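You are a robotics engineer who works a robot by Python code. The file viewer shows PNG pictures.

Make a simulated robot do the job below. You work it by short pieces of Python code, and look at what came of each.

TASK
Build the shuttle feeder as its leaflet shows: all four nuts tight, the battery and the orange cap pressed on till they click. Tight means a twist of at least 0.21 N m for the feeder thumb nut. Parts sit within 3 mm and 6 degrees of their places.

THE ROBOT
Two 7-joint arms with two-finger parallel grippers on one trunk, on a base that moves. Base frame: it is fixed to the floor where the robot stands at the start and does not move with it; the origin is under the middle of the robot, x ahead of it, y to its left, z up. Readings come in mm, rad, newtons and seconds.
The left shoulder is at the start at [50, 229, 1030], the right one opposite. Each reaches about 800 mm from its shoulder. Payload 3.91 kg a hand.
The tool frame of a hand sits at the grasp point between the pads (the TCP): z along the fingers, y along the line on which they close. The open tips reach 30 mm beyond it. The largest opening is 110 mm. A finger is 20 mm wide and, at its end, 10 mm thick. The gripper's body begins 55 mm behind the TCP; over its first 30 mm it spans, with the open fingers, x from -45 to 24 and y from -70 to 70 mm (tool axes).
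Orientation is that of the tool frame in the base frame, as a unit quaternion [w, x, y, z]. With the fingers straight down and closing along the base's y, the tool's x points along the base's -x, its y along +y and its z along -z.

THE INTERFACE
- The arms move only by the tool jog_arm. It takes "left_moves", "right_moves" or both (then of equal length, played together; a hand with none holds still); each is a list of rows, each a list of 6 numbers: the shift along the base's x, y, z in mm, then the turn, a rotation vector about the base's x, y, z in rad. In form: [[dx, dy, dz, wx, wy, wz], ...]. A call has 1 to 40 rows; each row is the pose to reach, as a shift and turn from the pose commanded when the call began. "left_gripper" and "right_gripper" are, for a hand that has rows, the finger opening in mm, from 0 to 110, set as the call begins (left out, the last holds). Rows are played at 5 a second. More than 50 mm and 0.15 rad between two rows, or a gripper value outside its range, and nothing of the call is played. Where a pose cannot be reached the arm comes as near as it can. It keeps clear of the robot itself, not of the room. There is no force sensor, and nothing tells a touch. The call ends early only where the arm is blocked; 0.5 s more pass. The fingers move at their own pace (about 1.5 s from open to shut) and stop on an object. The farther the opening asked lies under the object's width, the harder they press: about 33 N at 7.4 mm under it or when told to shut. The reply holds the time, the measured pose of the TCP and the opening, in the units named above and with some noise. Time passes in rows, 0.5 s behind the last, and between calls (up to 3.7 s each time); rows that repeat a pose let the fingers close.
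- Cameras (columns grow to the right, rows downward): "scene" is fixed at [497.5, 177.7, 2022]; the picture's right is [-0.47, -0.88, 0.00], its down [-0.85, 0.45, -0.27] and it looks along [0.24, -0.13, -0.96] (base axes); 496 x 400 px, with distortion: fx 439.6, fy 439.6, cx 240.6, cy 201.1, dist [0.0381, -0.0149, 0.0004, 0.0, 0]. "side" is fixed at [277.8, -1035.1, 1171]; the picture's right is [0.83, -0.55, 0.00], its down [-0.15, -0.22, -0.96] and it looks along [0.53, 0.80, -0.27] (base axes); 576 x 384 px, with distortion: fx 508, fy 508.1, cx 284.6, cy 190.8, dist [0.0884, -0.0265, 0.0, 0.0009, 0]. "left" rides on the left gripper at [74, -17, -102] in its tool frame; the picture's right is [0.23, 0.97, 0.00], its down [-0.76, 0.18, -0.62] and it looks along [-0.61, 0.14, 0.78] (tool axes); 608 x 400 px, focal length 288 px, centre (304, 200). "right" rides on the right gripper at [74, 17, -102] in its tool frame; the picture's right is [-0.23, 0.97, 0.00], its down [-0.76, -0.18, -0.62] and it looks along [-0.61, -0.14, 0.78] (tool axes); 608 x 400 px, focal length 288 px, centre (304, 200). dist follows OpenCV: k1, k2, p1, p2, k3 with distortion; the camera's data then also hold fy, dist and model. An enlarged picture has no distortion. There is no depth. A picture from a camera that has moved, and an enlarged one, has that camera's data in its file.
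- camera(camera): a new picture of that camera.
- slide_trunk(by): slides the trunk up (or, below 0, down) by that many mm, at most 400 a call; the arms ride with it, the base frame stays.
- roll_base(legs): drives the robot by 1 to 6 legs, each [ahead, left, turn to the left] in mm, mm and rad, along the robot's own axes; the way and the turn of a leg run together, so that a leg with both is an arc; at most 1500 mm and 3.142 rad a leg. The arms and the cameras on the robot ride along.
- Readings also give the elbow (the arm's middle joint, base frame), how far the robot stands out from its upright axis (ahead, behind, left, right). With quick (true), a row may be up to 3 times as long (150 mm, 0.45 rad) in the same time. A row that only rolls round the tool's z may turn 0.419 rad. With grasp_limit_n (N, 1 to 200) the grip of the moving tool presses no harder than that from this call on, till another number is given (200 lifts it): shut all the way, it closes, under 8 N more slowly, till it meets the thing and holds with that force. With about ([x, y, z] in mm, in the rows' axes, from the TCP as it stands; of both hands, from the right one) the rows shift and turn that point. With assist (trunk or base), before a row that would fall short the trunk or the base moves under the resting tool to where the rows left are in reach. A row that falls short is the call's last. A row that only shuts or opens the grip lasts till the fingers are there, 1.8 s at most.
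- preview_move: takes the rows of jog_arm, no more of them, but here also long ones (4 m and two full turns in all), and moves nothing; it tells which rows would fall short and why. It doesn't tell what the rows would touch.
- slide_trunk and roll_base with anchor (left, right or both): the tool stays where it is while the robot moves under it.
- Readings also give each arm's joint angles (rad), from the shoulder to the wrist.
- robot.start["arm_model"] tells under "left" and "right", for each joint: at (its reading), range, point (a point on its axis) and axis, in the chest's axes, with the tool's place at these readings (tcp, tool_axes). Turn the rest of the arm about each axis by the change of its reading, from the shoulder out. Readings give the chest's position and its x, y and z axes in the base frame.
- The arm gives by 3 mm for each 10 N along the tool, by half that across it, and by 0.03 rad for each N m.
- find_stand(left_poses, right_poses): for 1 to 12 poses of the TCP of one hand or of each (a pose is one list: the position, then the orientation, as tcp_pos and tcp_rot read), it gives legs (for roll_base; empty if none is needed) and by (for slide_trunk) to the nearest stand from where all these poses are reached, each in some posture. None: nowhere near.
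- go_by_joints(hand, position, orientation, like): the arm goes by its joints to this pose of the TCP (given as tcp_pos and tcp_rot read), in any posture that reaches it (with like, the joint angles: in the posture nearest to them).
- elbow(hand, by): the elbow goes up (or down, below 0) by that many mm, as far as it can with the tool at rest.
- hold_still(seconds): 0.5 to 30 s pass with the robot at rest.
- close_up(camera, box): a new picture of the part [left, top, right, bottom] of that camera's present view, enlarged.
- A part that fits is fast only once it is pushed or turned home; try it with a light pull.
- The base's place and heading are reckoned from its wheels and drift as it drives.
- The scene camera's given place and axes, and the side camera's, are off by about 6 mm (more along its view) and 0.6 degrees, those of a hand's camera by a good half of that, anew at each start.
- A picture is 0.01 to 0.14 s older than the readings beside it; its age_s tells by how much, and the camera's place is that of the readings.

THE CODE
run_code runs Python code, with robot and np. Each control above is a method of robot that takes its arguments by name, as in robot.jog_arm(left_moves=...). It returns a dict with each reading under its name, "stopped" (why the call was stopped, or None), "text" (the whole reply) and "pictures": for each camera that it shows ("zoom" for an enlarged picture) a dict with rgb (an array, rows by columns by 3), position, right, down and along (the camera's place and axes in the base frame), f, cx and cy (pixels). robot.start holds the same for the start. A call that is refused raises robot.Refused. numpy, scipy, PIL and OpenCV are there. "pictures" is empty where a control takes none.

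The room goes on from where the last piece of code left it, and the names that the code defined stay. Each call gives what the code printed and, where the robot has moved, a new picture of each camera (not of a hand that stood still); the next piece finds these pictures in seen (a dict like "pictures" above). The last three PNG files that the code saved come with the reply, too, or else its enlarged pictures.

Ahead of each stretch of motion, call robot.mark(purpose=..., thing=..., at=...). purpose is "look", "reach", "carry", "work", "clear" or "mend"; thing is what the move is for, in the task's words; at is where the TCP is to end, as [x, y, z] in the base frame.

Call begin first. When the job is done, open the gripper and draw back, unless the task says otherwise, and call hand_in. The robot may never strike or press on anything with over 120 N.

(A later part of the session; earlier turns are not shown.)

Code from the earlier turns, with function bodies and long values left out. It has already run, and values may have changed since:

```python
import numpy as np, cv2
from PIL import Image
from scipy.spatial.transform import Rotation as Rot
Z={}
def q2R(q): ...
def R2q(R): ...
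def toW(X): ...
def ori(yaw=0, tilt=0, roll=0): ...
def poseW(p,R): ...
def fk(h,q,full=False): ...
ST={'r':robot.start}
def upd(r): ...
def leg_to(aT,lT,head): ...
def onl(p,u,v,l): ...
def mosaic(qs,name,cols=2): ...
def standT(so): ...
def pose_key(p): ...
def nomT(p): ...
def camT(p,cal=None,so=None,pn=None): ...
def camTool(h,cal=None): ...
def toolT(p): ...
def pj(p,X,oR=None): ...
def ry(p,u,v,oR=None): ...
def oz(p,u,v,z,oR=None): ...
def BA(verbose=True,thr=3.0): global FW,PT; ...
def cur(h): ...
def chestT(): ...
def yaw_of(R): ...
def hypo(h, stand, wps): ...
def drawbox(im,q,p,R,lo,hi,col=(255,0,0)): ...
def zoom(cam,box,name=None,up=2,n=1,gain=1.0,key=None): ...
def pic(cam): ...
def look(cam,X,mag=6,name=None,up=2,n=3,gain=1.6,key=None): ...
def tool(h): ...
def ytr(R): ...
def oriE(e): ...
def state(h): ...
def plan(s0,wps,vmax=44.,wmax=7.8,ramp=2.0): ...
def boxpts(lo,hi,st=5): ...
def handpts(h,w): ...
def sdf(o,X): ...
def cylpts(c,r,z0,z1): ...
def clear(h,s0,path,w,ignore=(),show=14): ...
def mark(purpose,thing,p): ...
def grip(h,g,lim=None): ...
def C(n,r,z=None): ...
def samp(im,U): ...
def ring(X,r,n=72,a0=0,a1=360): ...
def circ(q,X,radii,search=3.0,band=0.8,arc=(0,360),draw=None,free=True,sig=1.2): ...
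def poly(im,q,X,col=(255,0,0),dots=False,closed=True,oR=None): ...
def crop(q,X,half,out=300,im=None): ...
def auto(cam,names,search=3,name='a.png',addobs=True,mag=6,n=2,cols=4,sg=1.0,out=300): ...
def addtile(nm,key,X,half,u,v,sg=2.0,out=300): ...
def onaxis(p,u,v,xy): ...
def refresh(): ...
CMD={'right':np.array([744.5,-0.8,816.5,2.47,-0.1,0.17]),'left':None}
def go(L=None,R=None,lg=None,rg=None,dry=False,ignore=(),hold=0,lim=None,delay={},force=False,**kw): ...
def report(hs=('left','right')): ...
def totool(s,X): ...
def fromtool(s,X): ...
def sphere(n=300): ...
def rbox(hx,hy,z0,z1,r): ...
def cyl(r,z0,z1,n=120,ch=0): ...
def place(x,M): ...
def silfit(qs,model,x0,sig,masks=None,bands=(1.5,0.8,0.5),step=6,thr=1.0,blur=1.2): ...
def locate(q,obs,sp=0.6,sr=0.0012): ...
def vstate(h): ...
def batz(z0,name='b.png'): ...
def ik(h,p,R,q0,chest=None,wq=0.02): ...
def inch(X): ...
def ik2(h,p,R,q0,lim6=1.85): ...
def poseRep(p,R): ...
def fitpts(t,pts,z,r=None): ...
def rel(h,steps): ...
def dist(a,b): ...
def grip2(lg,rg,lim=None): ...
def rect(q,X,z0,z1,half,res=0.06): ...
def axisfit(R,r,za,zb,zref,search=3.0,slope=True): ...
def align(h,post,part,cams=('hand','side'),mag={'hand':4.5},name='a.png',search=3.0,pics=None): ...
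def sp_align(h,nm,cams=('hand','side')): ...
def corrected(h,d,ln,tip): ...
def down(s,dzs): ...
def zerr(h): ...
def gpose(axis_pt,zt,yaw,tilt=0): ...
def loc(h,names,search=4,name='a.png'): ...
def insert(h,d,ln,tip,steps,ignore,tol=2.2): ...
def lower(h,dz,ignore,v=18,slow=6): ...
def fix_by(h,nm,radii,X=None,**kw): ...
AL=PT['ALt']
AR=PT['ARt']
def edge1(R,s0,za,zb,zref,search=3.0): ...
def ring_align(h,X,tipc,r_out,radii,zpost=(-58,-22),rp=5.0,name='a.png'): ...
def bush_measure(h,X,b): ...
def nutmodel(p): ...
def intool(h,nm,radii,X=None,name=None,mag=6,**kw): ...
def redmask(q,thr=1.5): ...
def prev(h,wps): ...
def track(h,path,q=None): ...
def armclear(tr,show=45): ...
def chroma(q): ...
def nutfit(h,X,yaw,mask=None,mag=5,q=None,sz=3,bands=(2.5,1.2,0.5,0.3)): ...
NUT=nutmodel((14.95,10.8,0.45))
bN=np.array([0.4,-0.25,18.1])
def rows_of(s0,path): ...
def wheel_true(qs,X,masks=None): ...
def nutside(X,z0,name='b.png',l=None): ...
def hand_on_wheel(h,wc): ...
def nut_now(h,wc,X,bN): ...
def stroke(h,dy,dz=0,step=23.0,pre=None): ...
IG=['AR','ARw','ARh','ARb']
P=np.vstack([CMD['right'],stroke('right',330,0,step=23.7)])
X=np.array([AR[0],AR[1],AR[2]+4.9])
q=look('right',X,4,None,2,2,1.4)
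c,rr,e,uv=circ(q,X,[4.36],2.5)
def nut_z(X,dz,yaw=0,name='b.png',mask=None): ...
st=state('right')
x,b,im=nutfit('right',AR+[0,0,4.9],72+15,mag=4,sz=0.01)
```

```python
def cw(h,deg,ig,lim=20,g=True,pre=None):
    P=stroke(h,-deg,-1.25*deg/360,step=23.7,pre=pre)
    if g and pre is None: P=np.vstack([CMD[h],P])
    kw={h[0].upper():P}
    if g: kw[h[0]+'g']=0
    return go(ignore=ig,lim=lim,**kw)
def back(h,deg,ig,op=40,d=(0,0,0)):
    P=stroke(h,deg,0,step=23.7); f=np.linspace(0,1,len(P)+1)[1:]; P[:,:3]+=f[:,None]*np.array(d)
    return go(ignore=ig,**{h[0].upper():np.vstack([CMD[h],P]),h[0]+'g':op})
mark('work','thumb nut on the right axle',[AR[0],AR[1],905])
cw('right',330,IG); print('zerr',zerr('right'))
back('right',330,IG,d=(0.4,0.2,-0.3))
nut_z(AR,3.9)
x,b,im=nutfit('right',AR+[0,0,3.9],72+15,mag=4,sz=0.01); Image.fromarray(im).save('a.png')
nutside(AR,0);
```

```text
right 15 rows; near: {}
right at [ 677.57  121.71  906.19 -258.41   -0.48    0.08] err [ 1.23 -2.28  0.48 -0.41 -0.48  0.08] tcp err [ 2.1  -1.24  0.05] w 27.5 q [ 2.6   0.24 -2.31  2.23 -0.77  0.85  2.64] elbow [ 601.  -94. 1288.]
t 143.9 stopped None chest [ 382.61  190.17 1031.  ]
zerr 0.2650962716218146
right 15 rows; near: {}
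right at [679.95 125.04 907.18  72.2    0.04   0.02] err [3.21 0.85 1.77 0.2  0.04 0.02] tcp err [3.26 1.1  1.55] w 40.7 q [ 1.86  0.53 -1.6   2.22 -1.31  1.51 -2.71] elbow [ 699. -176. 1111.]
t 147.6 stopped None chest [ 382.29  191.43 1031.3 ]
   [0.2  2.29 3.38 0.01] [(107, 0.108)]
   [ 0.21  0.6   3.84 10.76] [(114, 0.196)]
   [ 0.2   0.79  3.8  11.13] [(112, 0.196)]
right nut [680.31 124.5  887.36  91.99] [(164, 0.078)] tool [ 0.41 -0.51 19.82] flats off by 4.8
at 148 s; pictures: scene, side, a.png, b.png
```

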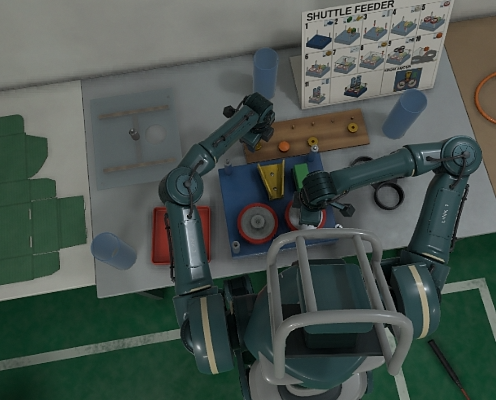

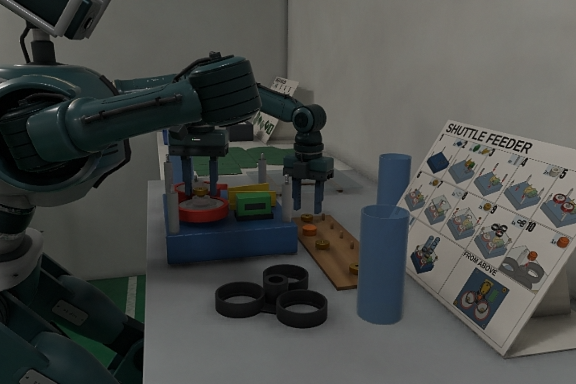

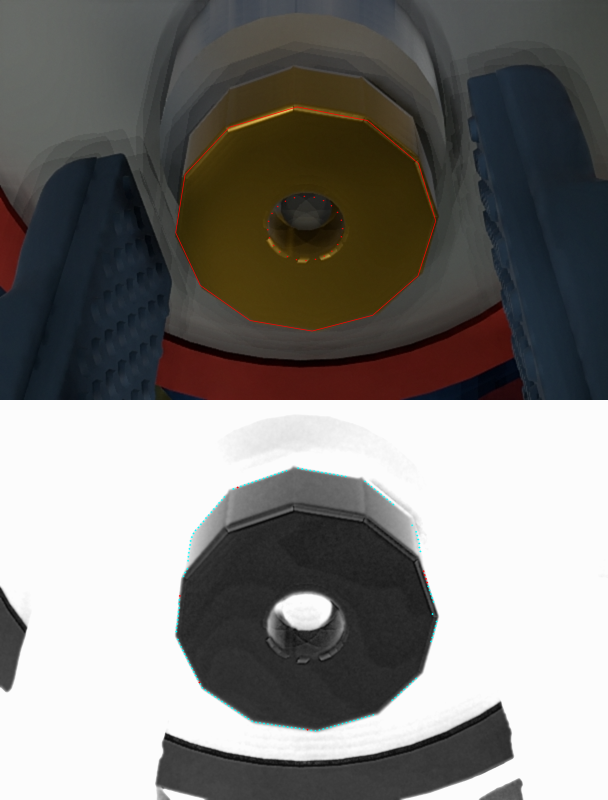

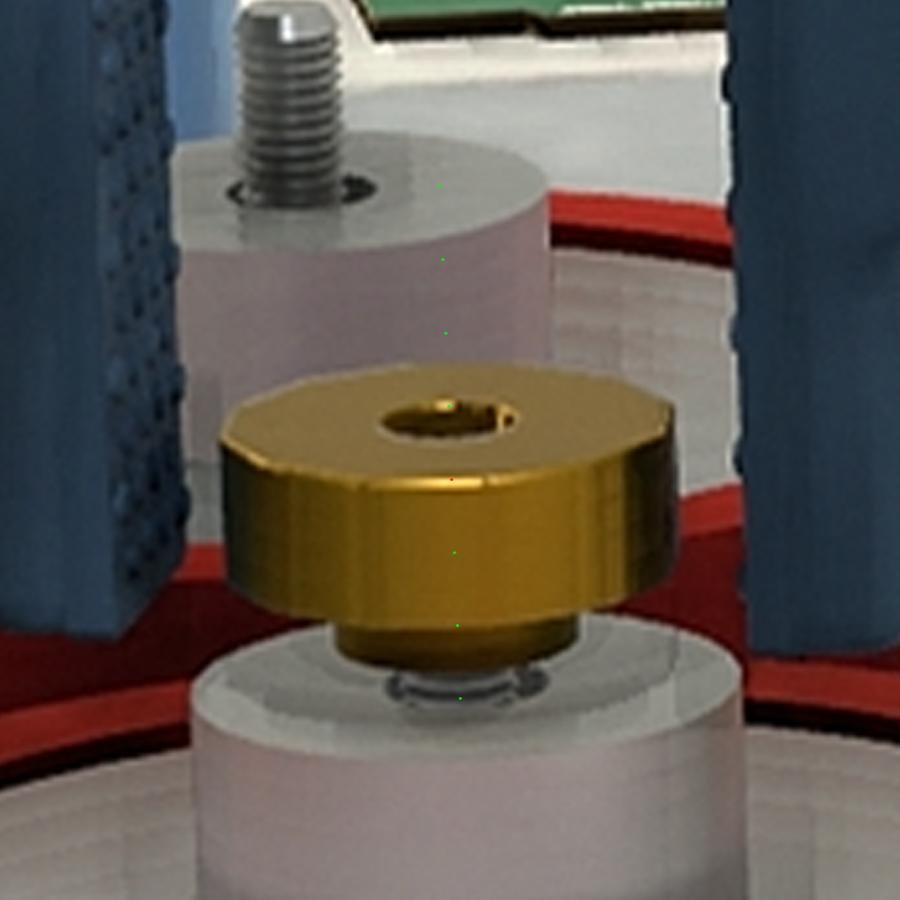

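```python
mark('work','thumb nut on the right axle',[AR[0],AR[1],903])
cw('right',330,IG,lim=22); print('zerr',zerr('right'))
back('right',330,IG,d=(-0.2,0,-0.5))
cw('right',330,IG,lim=22); print('zerr',zerr('right'))
back('right',330,IG)
nut_z(AR,1.6)
x,b,im=nutfit('right',AR+[0,0,1.6],72+15,mag=4,sz=0.01); Image.fromarray(im).save('a.png')
nutside(AR,0);
```

```text
right 15 rows; near: {}
right at [ 676.79  122.28  905.48 -258.07    0.05    0.06] err [ 0.05 -1.92  1.22 -0.07  0.05  0.06] tcp err [ 1.73 -1.54  0.59] w 26.9 q [ 2.58  0.26 -2.29  2.23 -0.8   0.86  2.66] elbow [ 605. -102. 1277.]
t 151.5 stopped None chest [ 381.69  191.33 1029.5 ]
zerr 0.905146753278018
right 15 rows; near: {}
right at [678.32 124.51 904.95  72.23  -0.02  -0.09] err [ 1.78  0.32  1.18  0.23 -0.02 -0.09] tcp err [ 2.14 -0.62 -0.31] w 40.1 q [ 1.85  0.52 -1.6   2.23 -1.31  1.51 -2.71] elbow [ 701. -174. 1106.]
t 155.4 stopped None chest [ 381.84  191.81 1029.5 ]
right 15 rows; near: {}
right at [ 678.54  121.62  904.19 -258.39   -0.42    0.02] err [ 2.   -2.57  1.57 -0.39 -0.42  0.02] tcp err [ 1.24 -2.3   1.34] w 27.2 q [ 2.56  0.26 -2.28  2.23 -0.82  0.87  2.69] elbow [ 611. -105. 1275.]
t 159.7 stopped None chest [ 382.45  190.64 1030.1 ]
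zerr 1.453713713696061
right 15 rows; near: {}
right at [678.79 123.28 903.11  72.24  -0.03   0.27] err [ 2.25 -0.92  0.5   0.24 -0.03  0.27] tcp err [ 2.27 -0.68  1.34] w 40.2 q [ 1.84  0.53 -1.6   2.23 -1.32  1.51 -2.71] elbow [ 701. -173. 1106.]
t 163.4 stopped None chest [ 381.72  191.24 1031.8 ]
   [0.34 4.4  0.6  0.02] [(103, 0.08)]
   [-0.03  0.01  1.72 17.31] [(93, 0.103)]
   [-0.05  0.55  1.68 20.01] [(97, 0.132)]
right nut [679.21 123.2  885.06  87.39] [(173, 0.132)] tool [-0.07 -0.51 18.06] flats off by 0.1
at 163 s; pictures: scene, side, a.png, b.png
```

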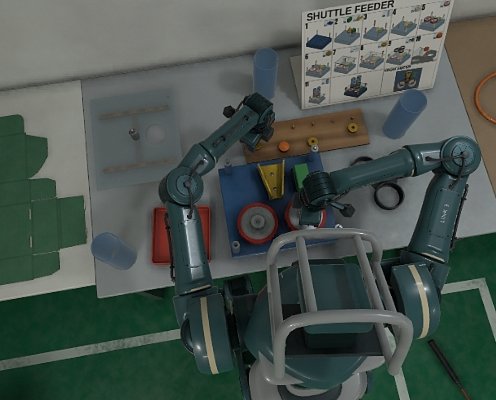

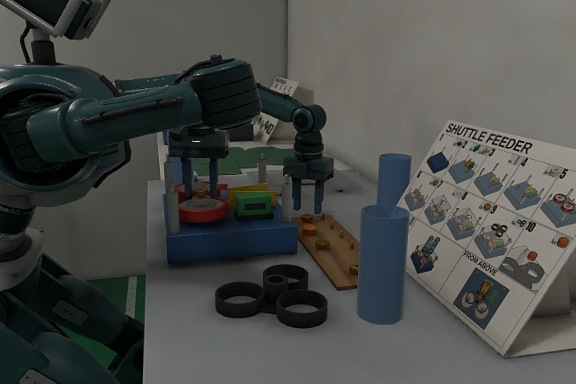

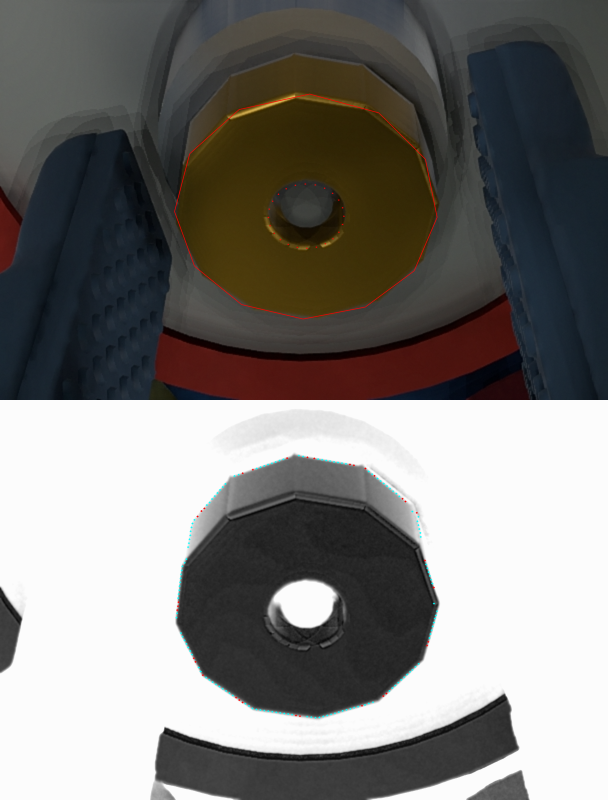

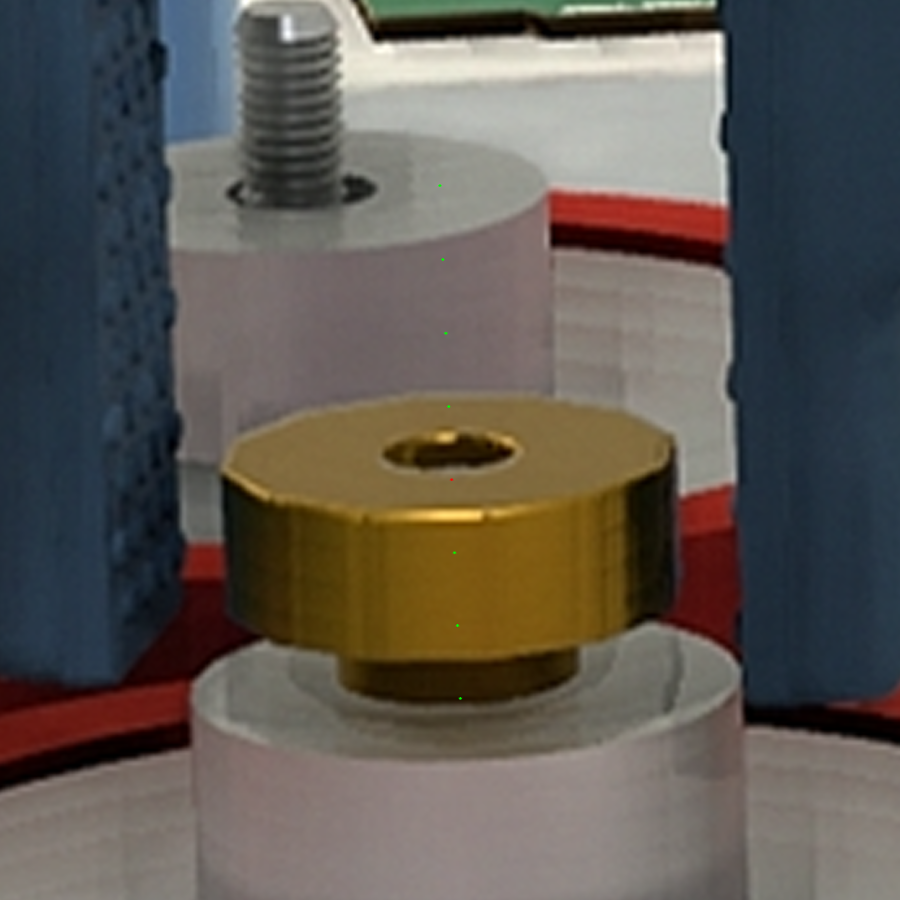

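```python
for i in range(4):
    r=robot.camera(camera='right'); p=r['pictures']['right']
    print({k:v for k,v in r.items() if k not in('pictures','text')}, p['right'],p['position'])
print(r['text'])
print(ST['r']['right_tcp_rot'])
print(state('right'))
```

```text
{'stopped': None, 'taken': ''} [-0.65  0.76  0.  ] [ 629.5 -153.1 1005.1]
{'stopped': None, 'taken': ''} [-0.65  0.76  0.  ] [ 629.5 -153.1 1005.1]
{'stopped': None, 'taken': ''} [-0.65  0.76  0.  ] [ 629.5 -153.1 1005.1]
{'stopped': None, 'taken': ''} [-0.65  0.76  0.  ] [ 629.5 -153.1 1005.1]
taken
[-0.001, -0.449, 0.894, 0.002]
[678.79 123.28 903.11  72.24  -0.03   0.27]
at 163 s; pictures: none, as the robot has not moved
```

```python
def nut_in_hand(h,X,dz,name='a.png'):
    st=state(h); q=look(h,X+[0,0,dz-3],4,None,2,2,1.2)
    x,b,im=nutfit(h,X+[0,0,dz],st[3]+15,q=q,sz=0.01); Image.fromarray(im).save(name); return q
mark('work','thumb nut on the right axle',[AR[0],AR[1],902])
cw('right',140,IG,lim=22); print('zerr',zerr('right'))
nut_in_hand('right',AR,1.25)
nutside(AR,0);
```

```text
right 7 rows; near: {}
right at [678.77 123.19 902.61 -68.43  -0.13  -0.31] err [ 2.23 -1.    0.48 -0.43 -0.13 -0.31] tcp err [2.43 0.11 0.63] w 27.4 q [ 2.07  0.5  -1.82  2.23 -1.21  1.32 -0.32] elbow [ 681. -171. 1160.]
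t 166.3 stopped None chest [ 382.15  192.44 1030.3 ]
zerr 0.5534147273731378
right nut [679.25 120.96 884.71 -53.59] [(124, 0.112)] tool [-2.3  -0.27 17.9 ] flats off by -0.2
at 166 s; pictures: scene, right, side, a.png, b.png
```

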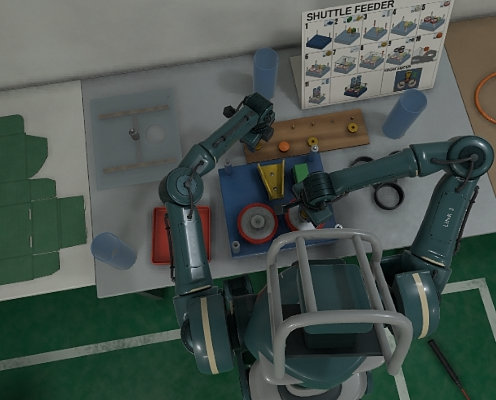

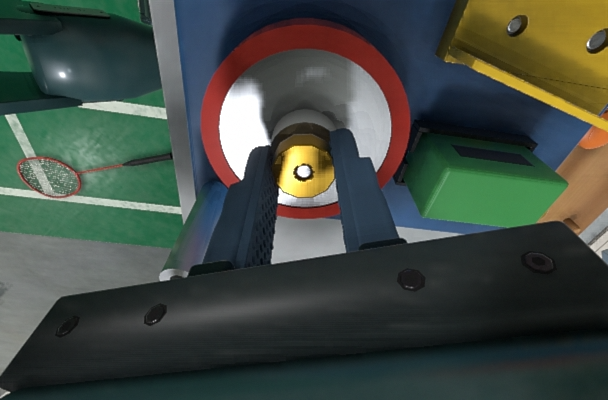

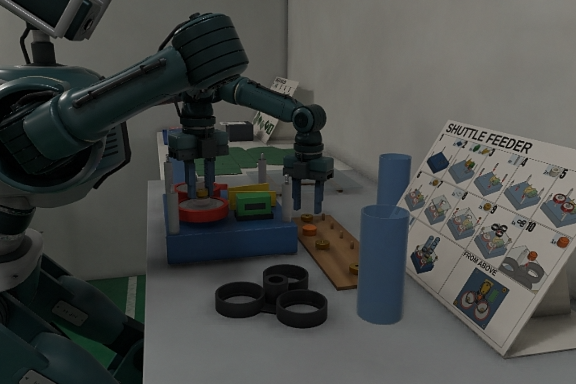

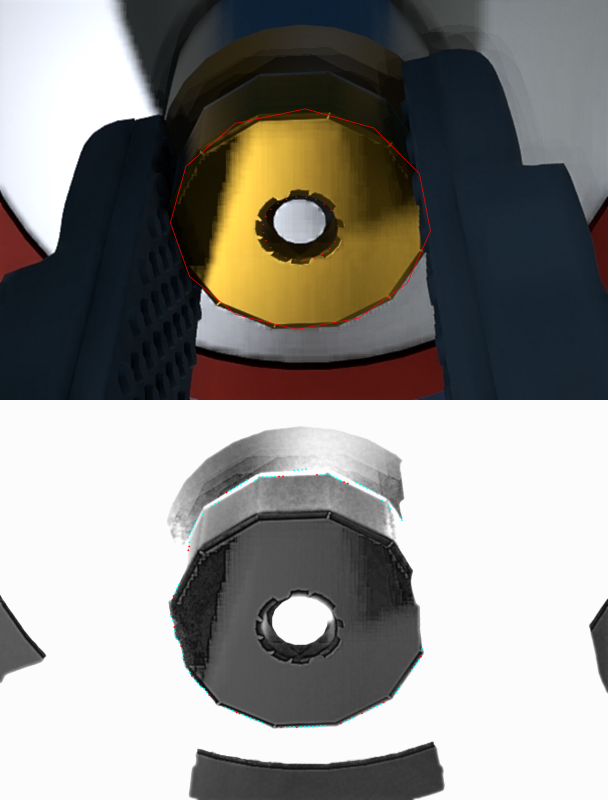

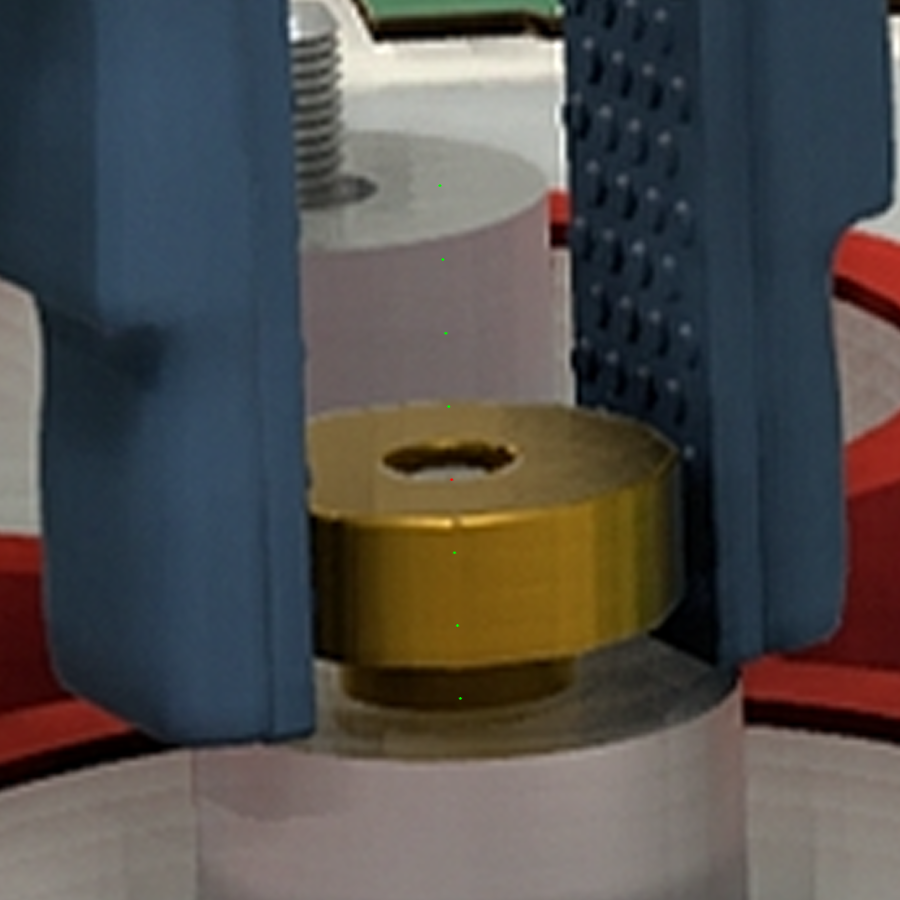

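```python
mark('work','thumb nut on the right axle',[AR[0],AR[1],902])
cw('right',70,IG,lim=22,g=False); print('zerr',zerr('right'))
nut_in_hand('right',AR,1.0)
nutside(AR,0);
```

```text
right 3 rows; near: {}
right at [ 680.72  123.38  902.33 -138.08   -0.2     0.28] err [ 4.18 -0.81  0.44 -0.08 -0.2   0.28] tcp err [3.94 0.31 0.77] w 27.3 q [ 2.22  0.46 -1.96  2.23 -1.13  1.19  0.84] elbow [ 667. -156. 1195.]
t 167.6 stopped None chest [ 382.6   192.38 1030.5 ]
zerr 0.6050333259088347
right nut [ 677.89  120.81  884.46 -124.61] [(137, 0.11)] tool [-3.89 -0.07 17.86] flats off by -1.5
at 168 s; pictures: scene, right, side, a.png, b.png
```

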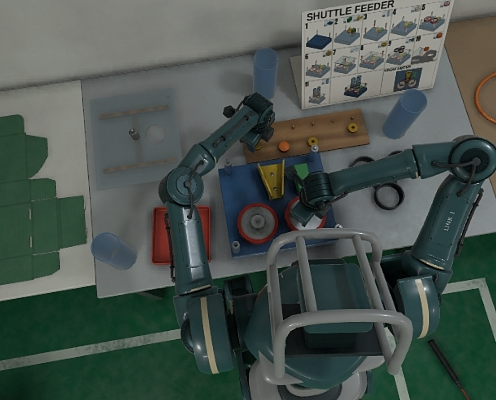

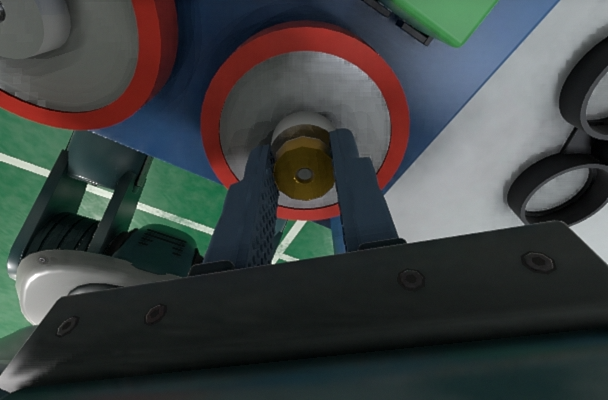

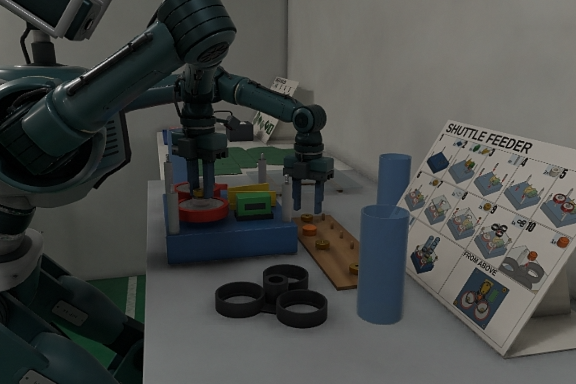

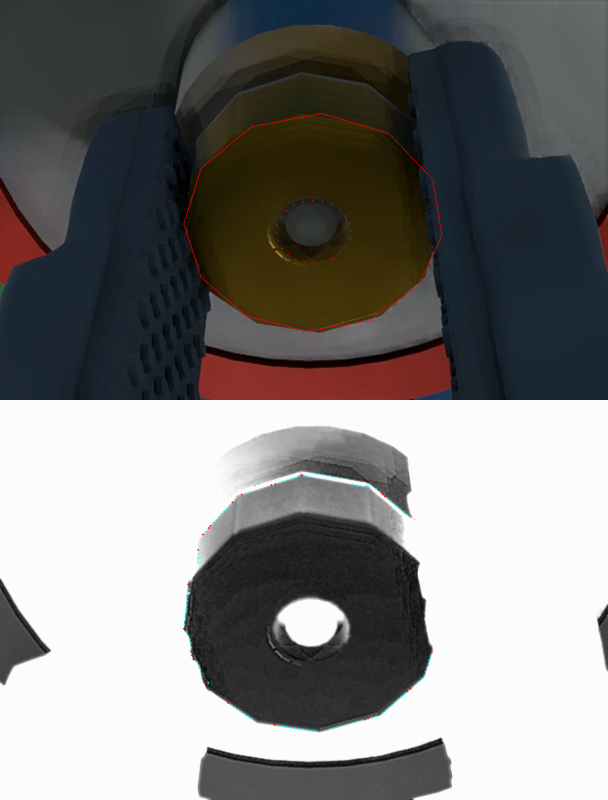

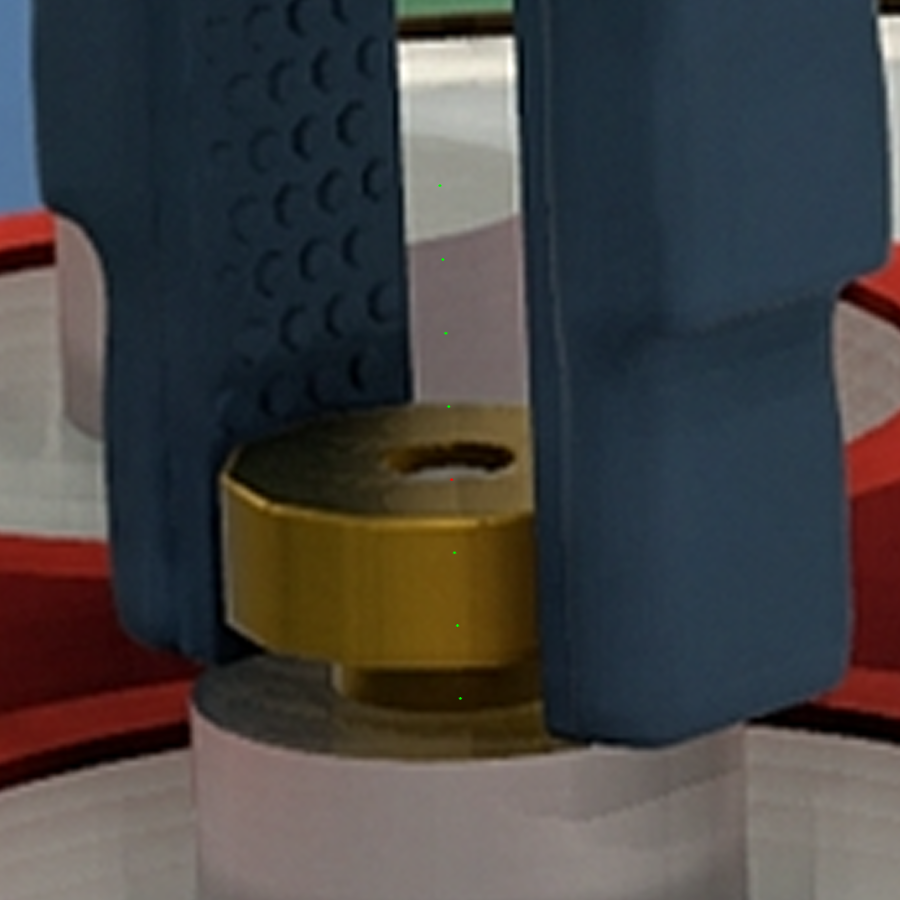

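```python
def avgpic(h,n=6):
    qs=[pic(h) for i in range(n)]; q=dict(qs[0]); q['rgb']=np.mean([x['rgb'].astype(np.float32) for x in qs],0); return q
def depth_hit(o,d):
    best=None
    def at(z): 
        t=(z-o[2])/d[2]; return o+t*d,t
    if d[2]>-0.05: return o+1500*d
    for c in (AL,AR):
        p,t=at(855.5)
        if np.hypot(*(p[:2]-c[:2]))<56: return p
    p,t=at(821.5)
    if abs(p[0]-734.4)<133 and abs(p[1]-188.8)<153: return p
    p,t=at(765)
    if p[0]>570: return p
    return at(0)[0]
def springback(q0,q1,h,name='a.png'):
    g0=cv2.cvtColor(np.clip(q0['rgb'],0,255).astype(np.uint8),cv2.COLOR_RGB2GRAY); g1=cv2.cvtColor(np.clip(q1['rgb'],0,255).astype(np.uint8),cv2.COLOR_RGB2GRAY)
    k=np.median(g0[:200]/np.maximum(g1[:200],1.0)); g1=np.clip(g1*k,0,255).astype(np.uint8)
    m=np.full(g0.shape,255,np.uint8)
    P=np.array([[0,375],[55,288],[150,268],[205,170],[235,130],[385,110],[425,225],[565,212],[608,255],[608,400],[0,400]])
    if h=='left': P[:,0]=608-P[:,0]
    cv2.fillPoly(m,[P.astype(np.int32)],0); m=cv2.erode(m,np.ones((9,9),np.uint8)); m[:6]=0; m[:,:6]=0; m[:,-6:]=0
    gx=cv2.Sobel(cv2.GaussianBlur(g0.astype(np.float32),(0,0),1),cv2.CV_32F,1,0)/8; gy=cv2.Sobel(cv2.GaussianBlur(g0.astype(np.float32),(0,0),1),cv2.CV_32F,0,1)/8
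    gm=np.hypot(gx,gy); vv,uu=np.nonzero((gm>3)&(m>0)); sel=np.random.RandomState(0).permutation(len(uu))[:4000]; uu=uu[sel]; vv=vv[sel]
    o,R=camT(q0); X=[]
    for u,v in zip(uu,vv):
        oo,d=ry(q0,u,v); X.append(depth_hit(oo,d/np.linalg.norm(d)))
    X=np.array(X); c=state(h)[:3]; uv0=pj(q0,X)
    from scipy.ndimage import map_coordinates; from scipy.optimize import least_squares
    x=np.zeros(7)
    for s in (4,2,1):
        a=cv2.GaussianBlur(g0.astype(np.float32),(0,0),s); b=cv2.GaussianBlur(g1.astype(np.float32),(0,0),s); i0=a[vv,uu]
        def f(x):
            Rm=Rot.from_rotvec(np.radians(x[3:6])); Y=Rm.inv().apply(X-c-x[:3])+c; uv=pj(q0,Y)-uv0+np.c_[uu,vv]
            return np.r_[map_coordinates(b,[uv[:,1],uv[:,0]],order=1,mode='nearest')*(1+x[6])-i0, x[:3]*0.3]
        r=least_squares(f,x,loss='cauchy',f_scale=2.0,diff_step=None,x_scale=[1,1,1,.2,.2,.2,.05],jac=lambda x:np.array([(f(x+e)-f(x-e))/(2*e.sum()) for e in np.diag([.1,.1,.1,.03,.03,.03,.01])]).T); x=r.x
    print('hand moved by',x[:3],'turned by deg',x[3:6],'=> twist %.2f N m'%(-np.radians(x[5])/0.03),'rms',np.median(abs(r.fun)).round(2))
    return x
qL=avgpic('right'); qL2=avgpic('right')
print(type(camT(qL)), ry(qL,300,100))
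springback(qL,qL2,'right')
Z['nutD']=nutside(AR,0)
```

```text
<class 'tuple'> (array([742.04, 156.93, 996.24]), array([-0.29, -0.15, -0.95]))
hand moved by [0.   0.01 0.01] turned by deg [-0. -0.  0.] => twist -0.00 N m rms 0.41
at 168 s; pictures: b.png
```

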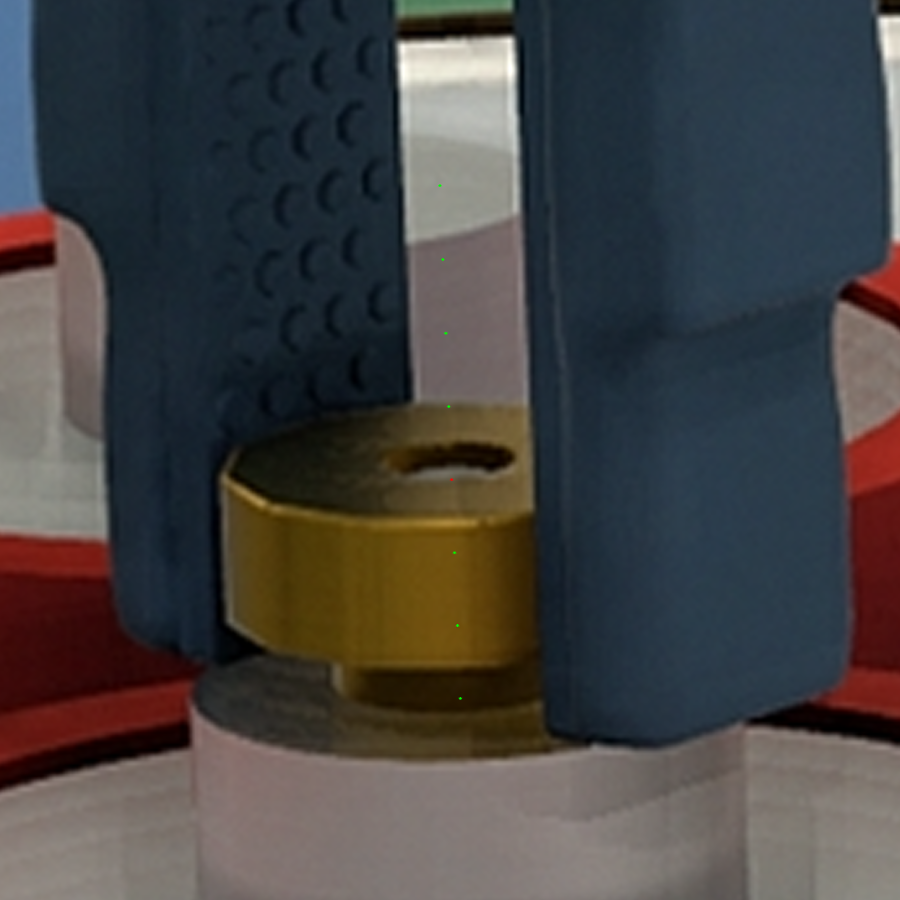

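```python
mark('work','thumb nut on the right axle',[AR[0],AR[1],902])
grip('right',40)
qU=avgpic('right')
springback(qL,qU,'right')
print(state('right')-CMD['right'])
nut_z(AR,1.1)
nut_in_hand('right',AR,1.1)
Z['nutE']=nutside(AR,0)
```

```text
width 40.1 t 168.2 None
hand moved by [-1.12  0.34  0.  ] turned by deg [ 0.02  0.03 -0.07] => twist 0.04 N m rms 1.51
[ 2.87 -0.24  0.19 -0.04 -0.17  0.26]
   [0.56 0.04 1.26 0.  ] [(72, 0.113)]
   [ 0.13  0.    1.21 10.69] [(69, 0.078)]
   [ 0.52  0.02  1.24 20.  ] [(74, 0.127)]
right nut [ 677.65  121.4   884.56 -122.09] [(167, 0.105)] tool [-3.06  0.64 17.52] flats off by 0.9
at 168 s; pictures: scene, right, side, a.png, b.png
```

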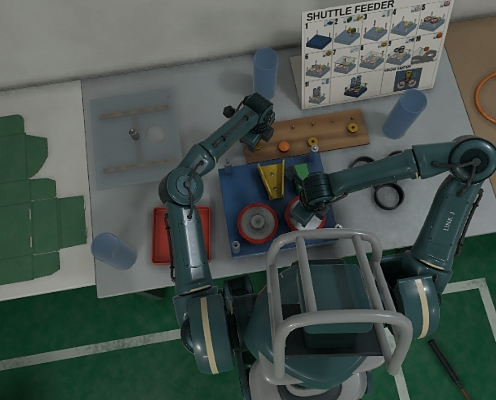

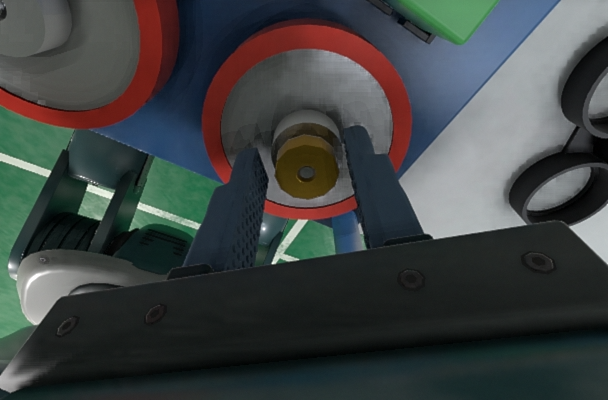

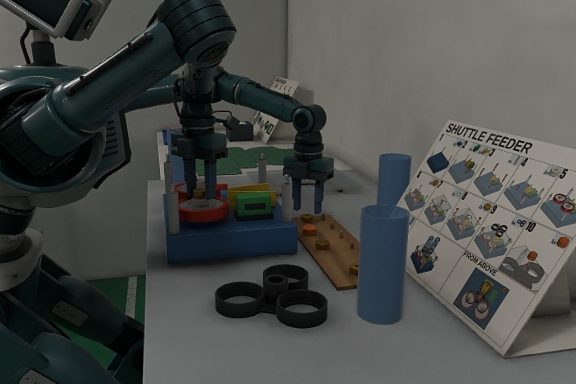

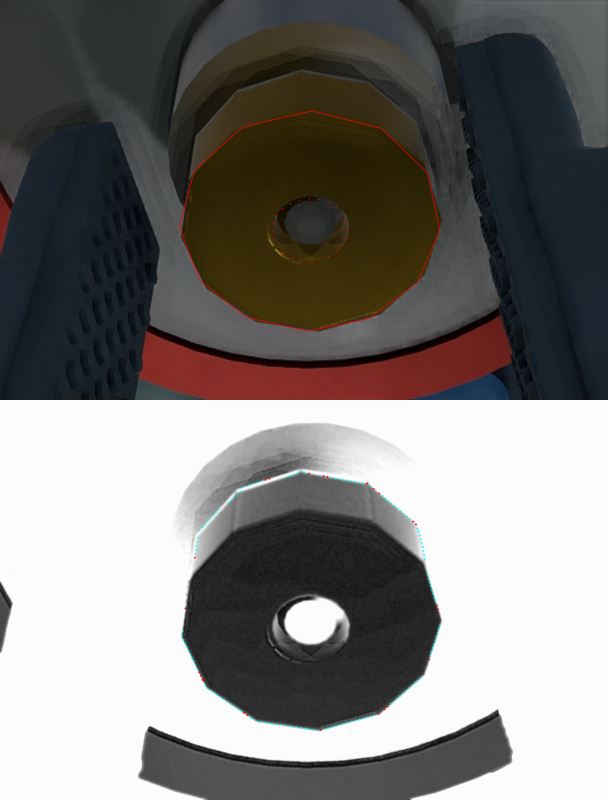

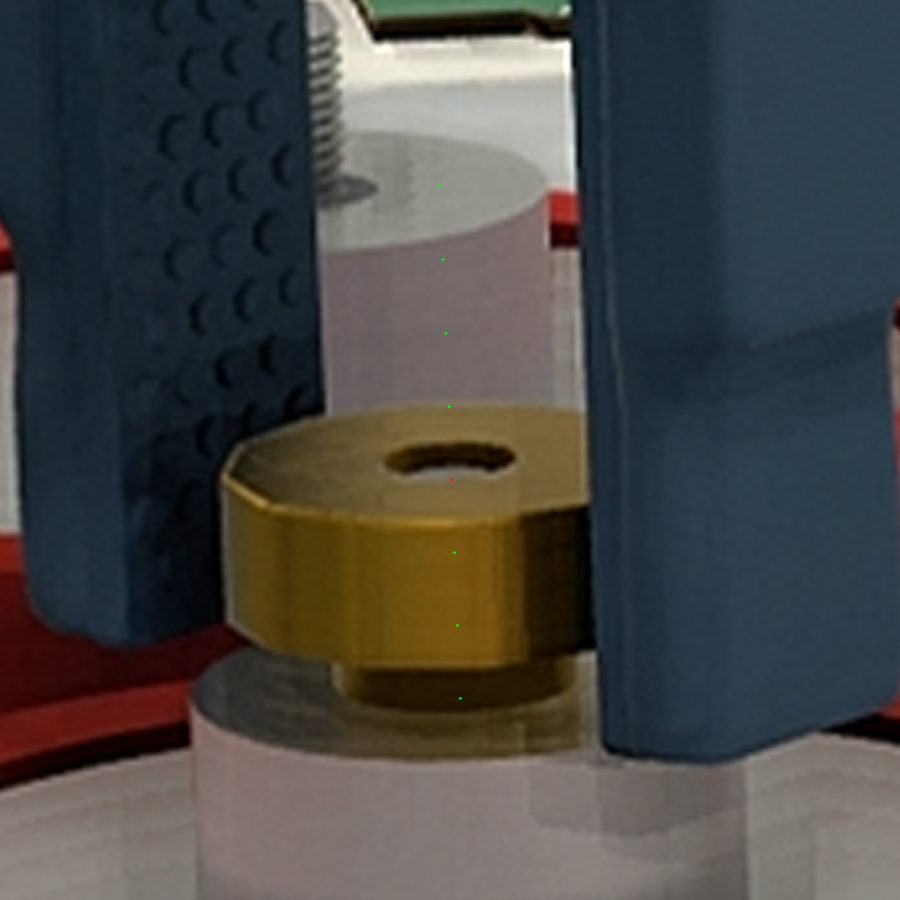

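```python
def nut_ang(q,X,h=None,st=None,show=None):
    """phase of the 12 corners from the far top edge and the near lower rim"""
    from scipy.ndimage import map_coordinates, gaussian_filter
    g=gaussian_filter(chroma(q)['rgb'].astype(float).mean(2),1.5); o=camT(q)[0]; v=np.degrees(np.arctan2(*(o-X)[1::-1])); rs=np.arange(12.5,17.5,0.05); out=[]
    for a0,dz in ((v+180,-0.4),(v,-10.3)):
        an=np.radians(a0+np.arange(-46,46.1,1.0)); rr=[]
        for a in an:
            P=X+np.c_[rs*np.cos(a),rs*np.sin(a),np.full(len(rs),dz)]; uv=pj(q,P); p=map_coordinates(g,[uv[:,1],uv[:,0]],order=1); rr.append(rs[np.argmax(np.gradient(p))])
        rr=np.array(rr); best=[]
        for ph in np.arange(0,30,0.25):
            m=15*np.cos(np.pi/12)/np.cos((an-np.radians(ph))%(np.pi/6)-np.pi/12); A=np.c_[np.ones(len(an)),np.cos(an),np.sin(an)]; w=np.ones(len(an))
            for it in range(3):
                c=np.linalg.lstsq(A*w[:,None],(rr-m)*w,rcond=None)[0]; e=rr-m-A@c; w=1/np.sqrt(1+(e/0.08)**2)
            best.append((np.mean(np.minimum(abs(e),0.3)),ph))
        out.append(min(best))
    print('corners at (res,deg)',np.round(out,2).tolist()); return min(out)[1]
def flats(h,X,mag=4):
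    q=look(h,X-[0,0,3],mag,None,2,2,1.2); st=state(h); x,b,im=nutfit(h,X,st[3]+15,q=q,sz=0.01); ph=nut_ang(q,x[:3]); d=(ph-st[3])%30-15
    print('turn the hand by %.1f to meet the flats'%d); return x,b,d,ph
x,b,d,ph0=flats('right',AR+[0,0,1.2])
flats('left',np.array([934.7,211.7,780.6]));
```

```text
right nut [ 677.73  121.43  884.66 -122.73] [(166, 0.112)] tool [-2.99  0.67 17.42] flats off by 0.3
corners at (res,deg) [[0.02, 3.25], [0.02, 2.5]]
turn the hand by 6.3 to meet the flats
left nut [ 933.71  211.56  780.6  -119.94] [(152, 0.087)] tool [-1.15 -0.62 43.2 ] flats off by -1.3
corners at (res,deg) [[0.02, 4.5], [0.02, 5.0]]
turn the hand by 3.6 to meet the flats
at 168 s; pictures: 1469_zoom.png, 1473_zoom.png, 1474_zoom.png
```

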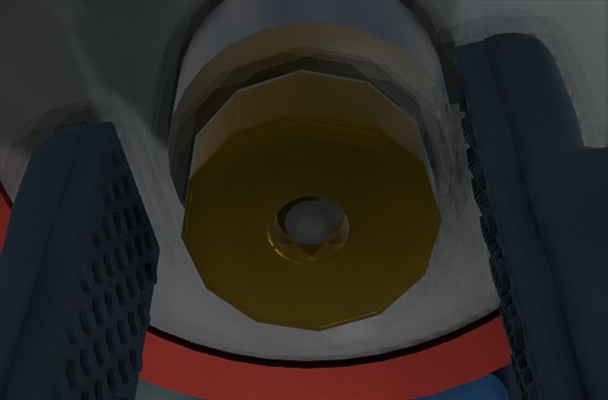

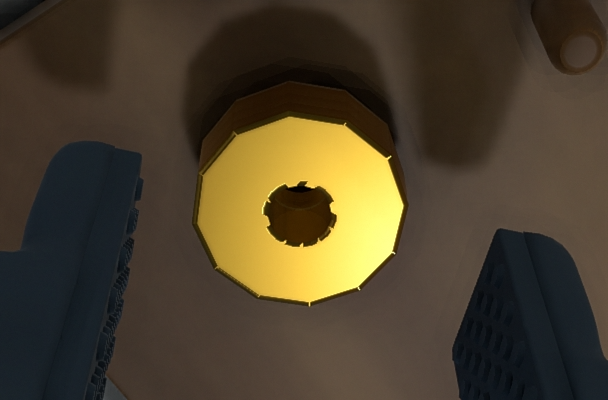

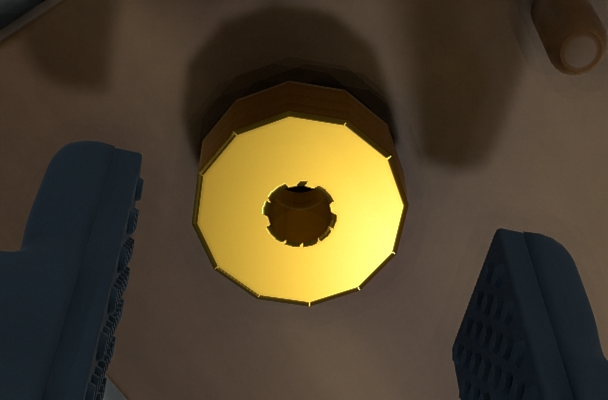

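```python
mark('work','thumb nut on the right axle',[AR[0],AR[1],902])
Z['s0']=avgpic('scene',4)
st=state('right'); d=fromtool(st,[-2.2,0.6,0])-st[:3]; print(d)
P=stroke('right',-45,0,step=11.3,pre=(d[0],d[1],0))
P=np.vstack([P[:1],P[:1],P[:1],P])
go(R=P,rg=0,lim=200,ignore=IG)
qL=avgpic('right')
x,b,d,ph=flats('right',AR+[0,0,1.2])
Z['nutF']=nutside(AR,0)
```

```text
[-1.23 -1.92 -0.  ]
right 8 rows; near: {}
right at [ 677.93  122.64  901.47 -183.1    -0.12   -0.21] err [ 2.63  0.37 -0.42 -0.1  -0.12 -0.21] tcp err [1.58 1.32 0.47] w 27.0 q [ 2.33  0.42 -2.06  2.24 -1.06  1.08  1.57] elbow [ 652. -148. 1224.]
t 170.2 stopped None chest [ 382.15  192.76 1030.4 ]
right nut [ 677.21  122.97  883.51 -167.97] [(124, 0.131)] tool [-0.78 -0.22 17.95] flats off by 0.1
corners at (res,deg) [[0.02, 1.75], [0.02, 3.25]]
turn the hand by -10.2 to meet the flats
at 170 s; pictures: scene, right, side, b.png
```

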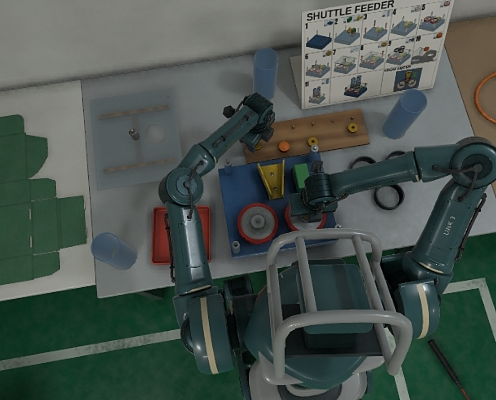

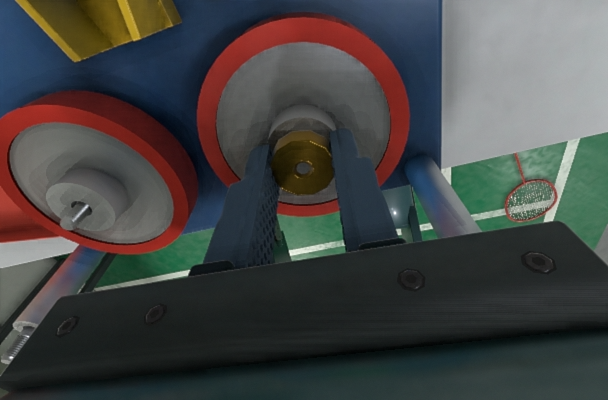

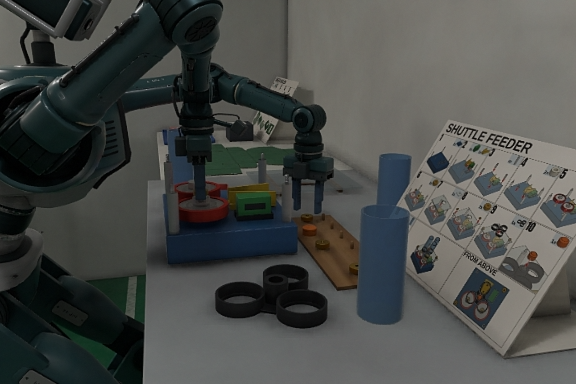

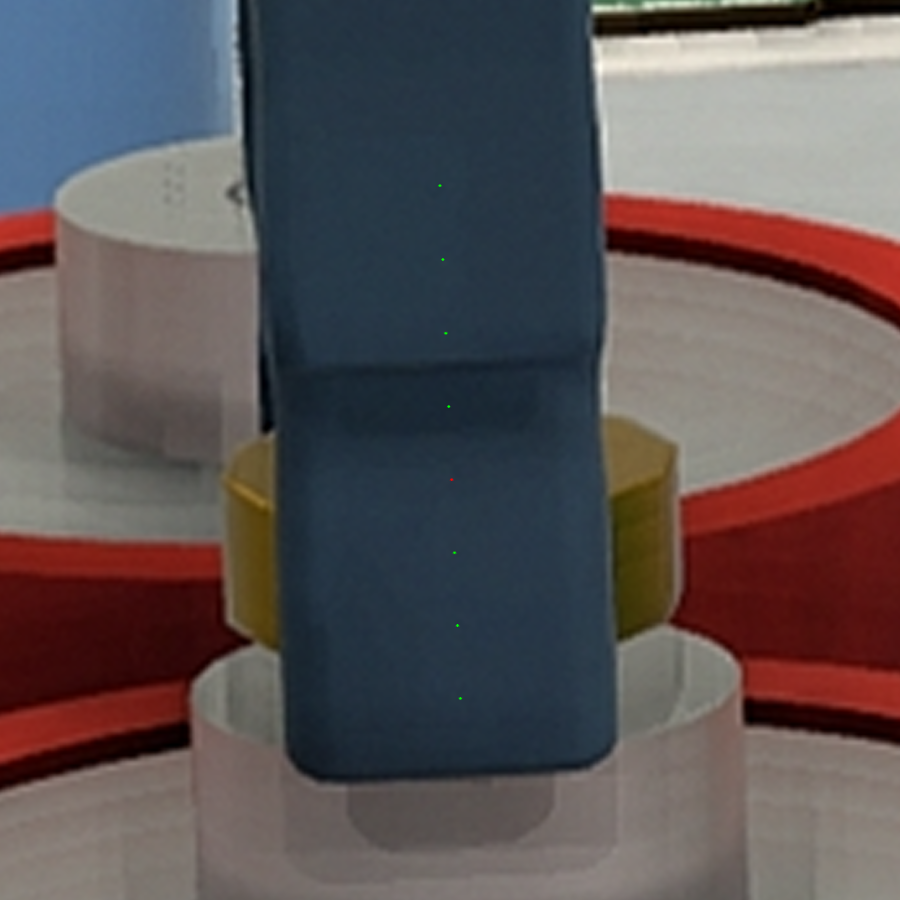

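```python
mark('clear','thumb nut on the right axle',[AR[0],AR[1],902])
sL=look('side',state('right')[:3]+[60,0,100],3,None,2,3,1.6)
grip('right',40)
qU=avgpic('right')
springback(qL,qU,'right')
print(state('right')-CMD['right'])
x,b,d,ph=flats('right',AR+[0,0,1.2])
Z['nutG']=nutside(AR,0)
def shift(a,b,box):
    u0,v0,u1,v1=box; A=cv2.cvtColor(a[v0:v1,u0:u1],cv2.COLOR_RGB2GRAY).astype(np.float32); B=cv2.cvtColor(b[v0:v1,u0:u1],cv2.COLOR_RGB2GRAY).astype(np.float32)
    w=np.eye(2,3,dtype=np.float32); c,w=cv2.findTransformECC(A,B,w,cv2.MOTION_TRANSLATION,(3,200,1e-6),None,5); return w[:,2].round(2),round(c,3)
print(shift(Z['nutE']['rgb'],Z['nutG']['rgb'],(205,470,262,650)), shift(Z['nutE']['rgb'],Z['nutG']['rgb'],(170,640,240,800)))
Image.fromarray(np.hstack([Z['nutE']['rgb'][380:760,180:400],Z['nutF']['rgb'][380:760,180:400],Z['nutG']['rgb'][380:760,180:400]])).resize((1320,760)).save('a.png')
```

```text
width 40.2 t 170.7 None
hand moved by [ 0.18 -0.19  0.02] turned by deg [-0.02 -0.   -0.11] => twist 0.06 N m rms 1.17
[ 2.82  0.18 -0.41 -0.14 -0.11 -0.22]
right nut [ 677.62  123.    884.05 -167.94] [(146, 0.129)] tool [-0.56 -0.45 17.43] flats off by 0.2
corners at (res,deg) [[0.02, 2.5], [0.02, 2.75]]
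turn the hand by -9.4 to meet the flats
(array([-1.95, -1.9 ], dtype=float32), 0.511) (array([-0.11, -2.73], dtype=float32), 0.72)
at 171 s; pictures: scene, right, side, b.png, a.png
```

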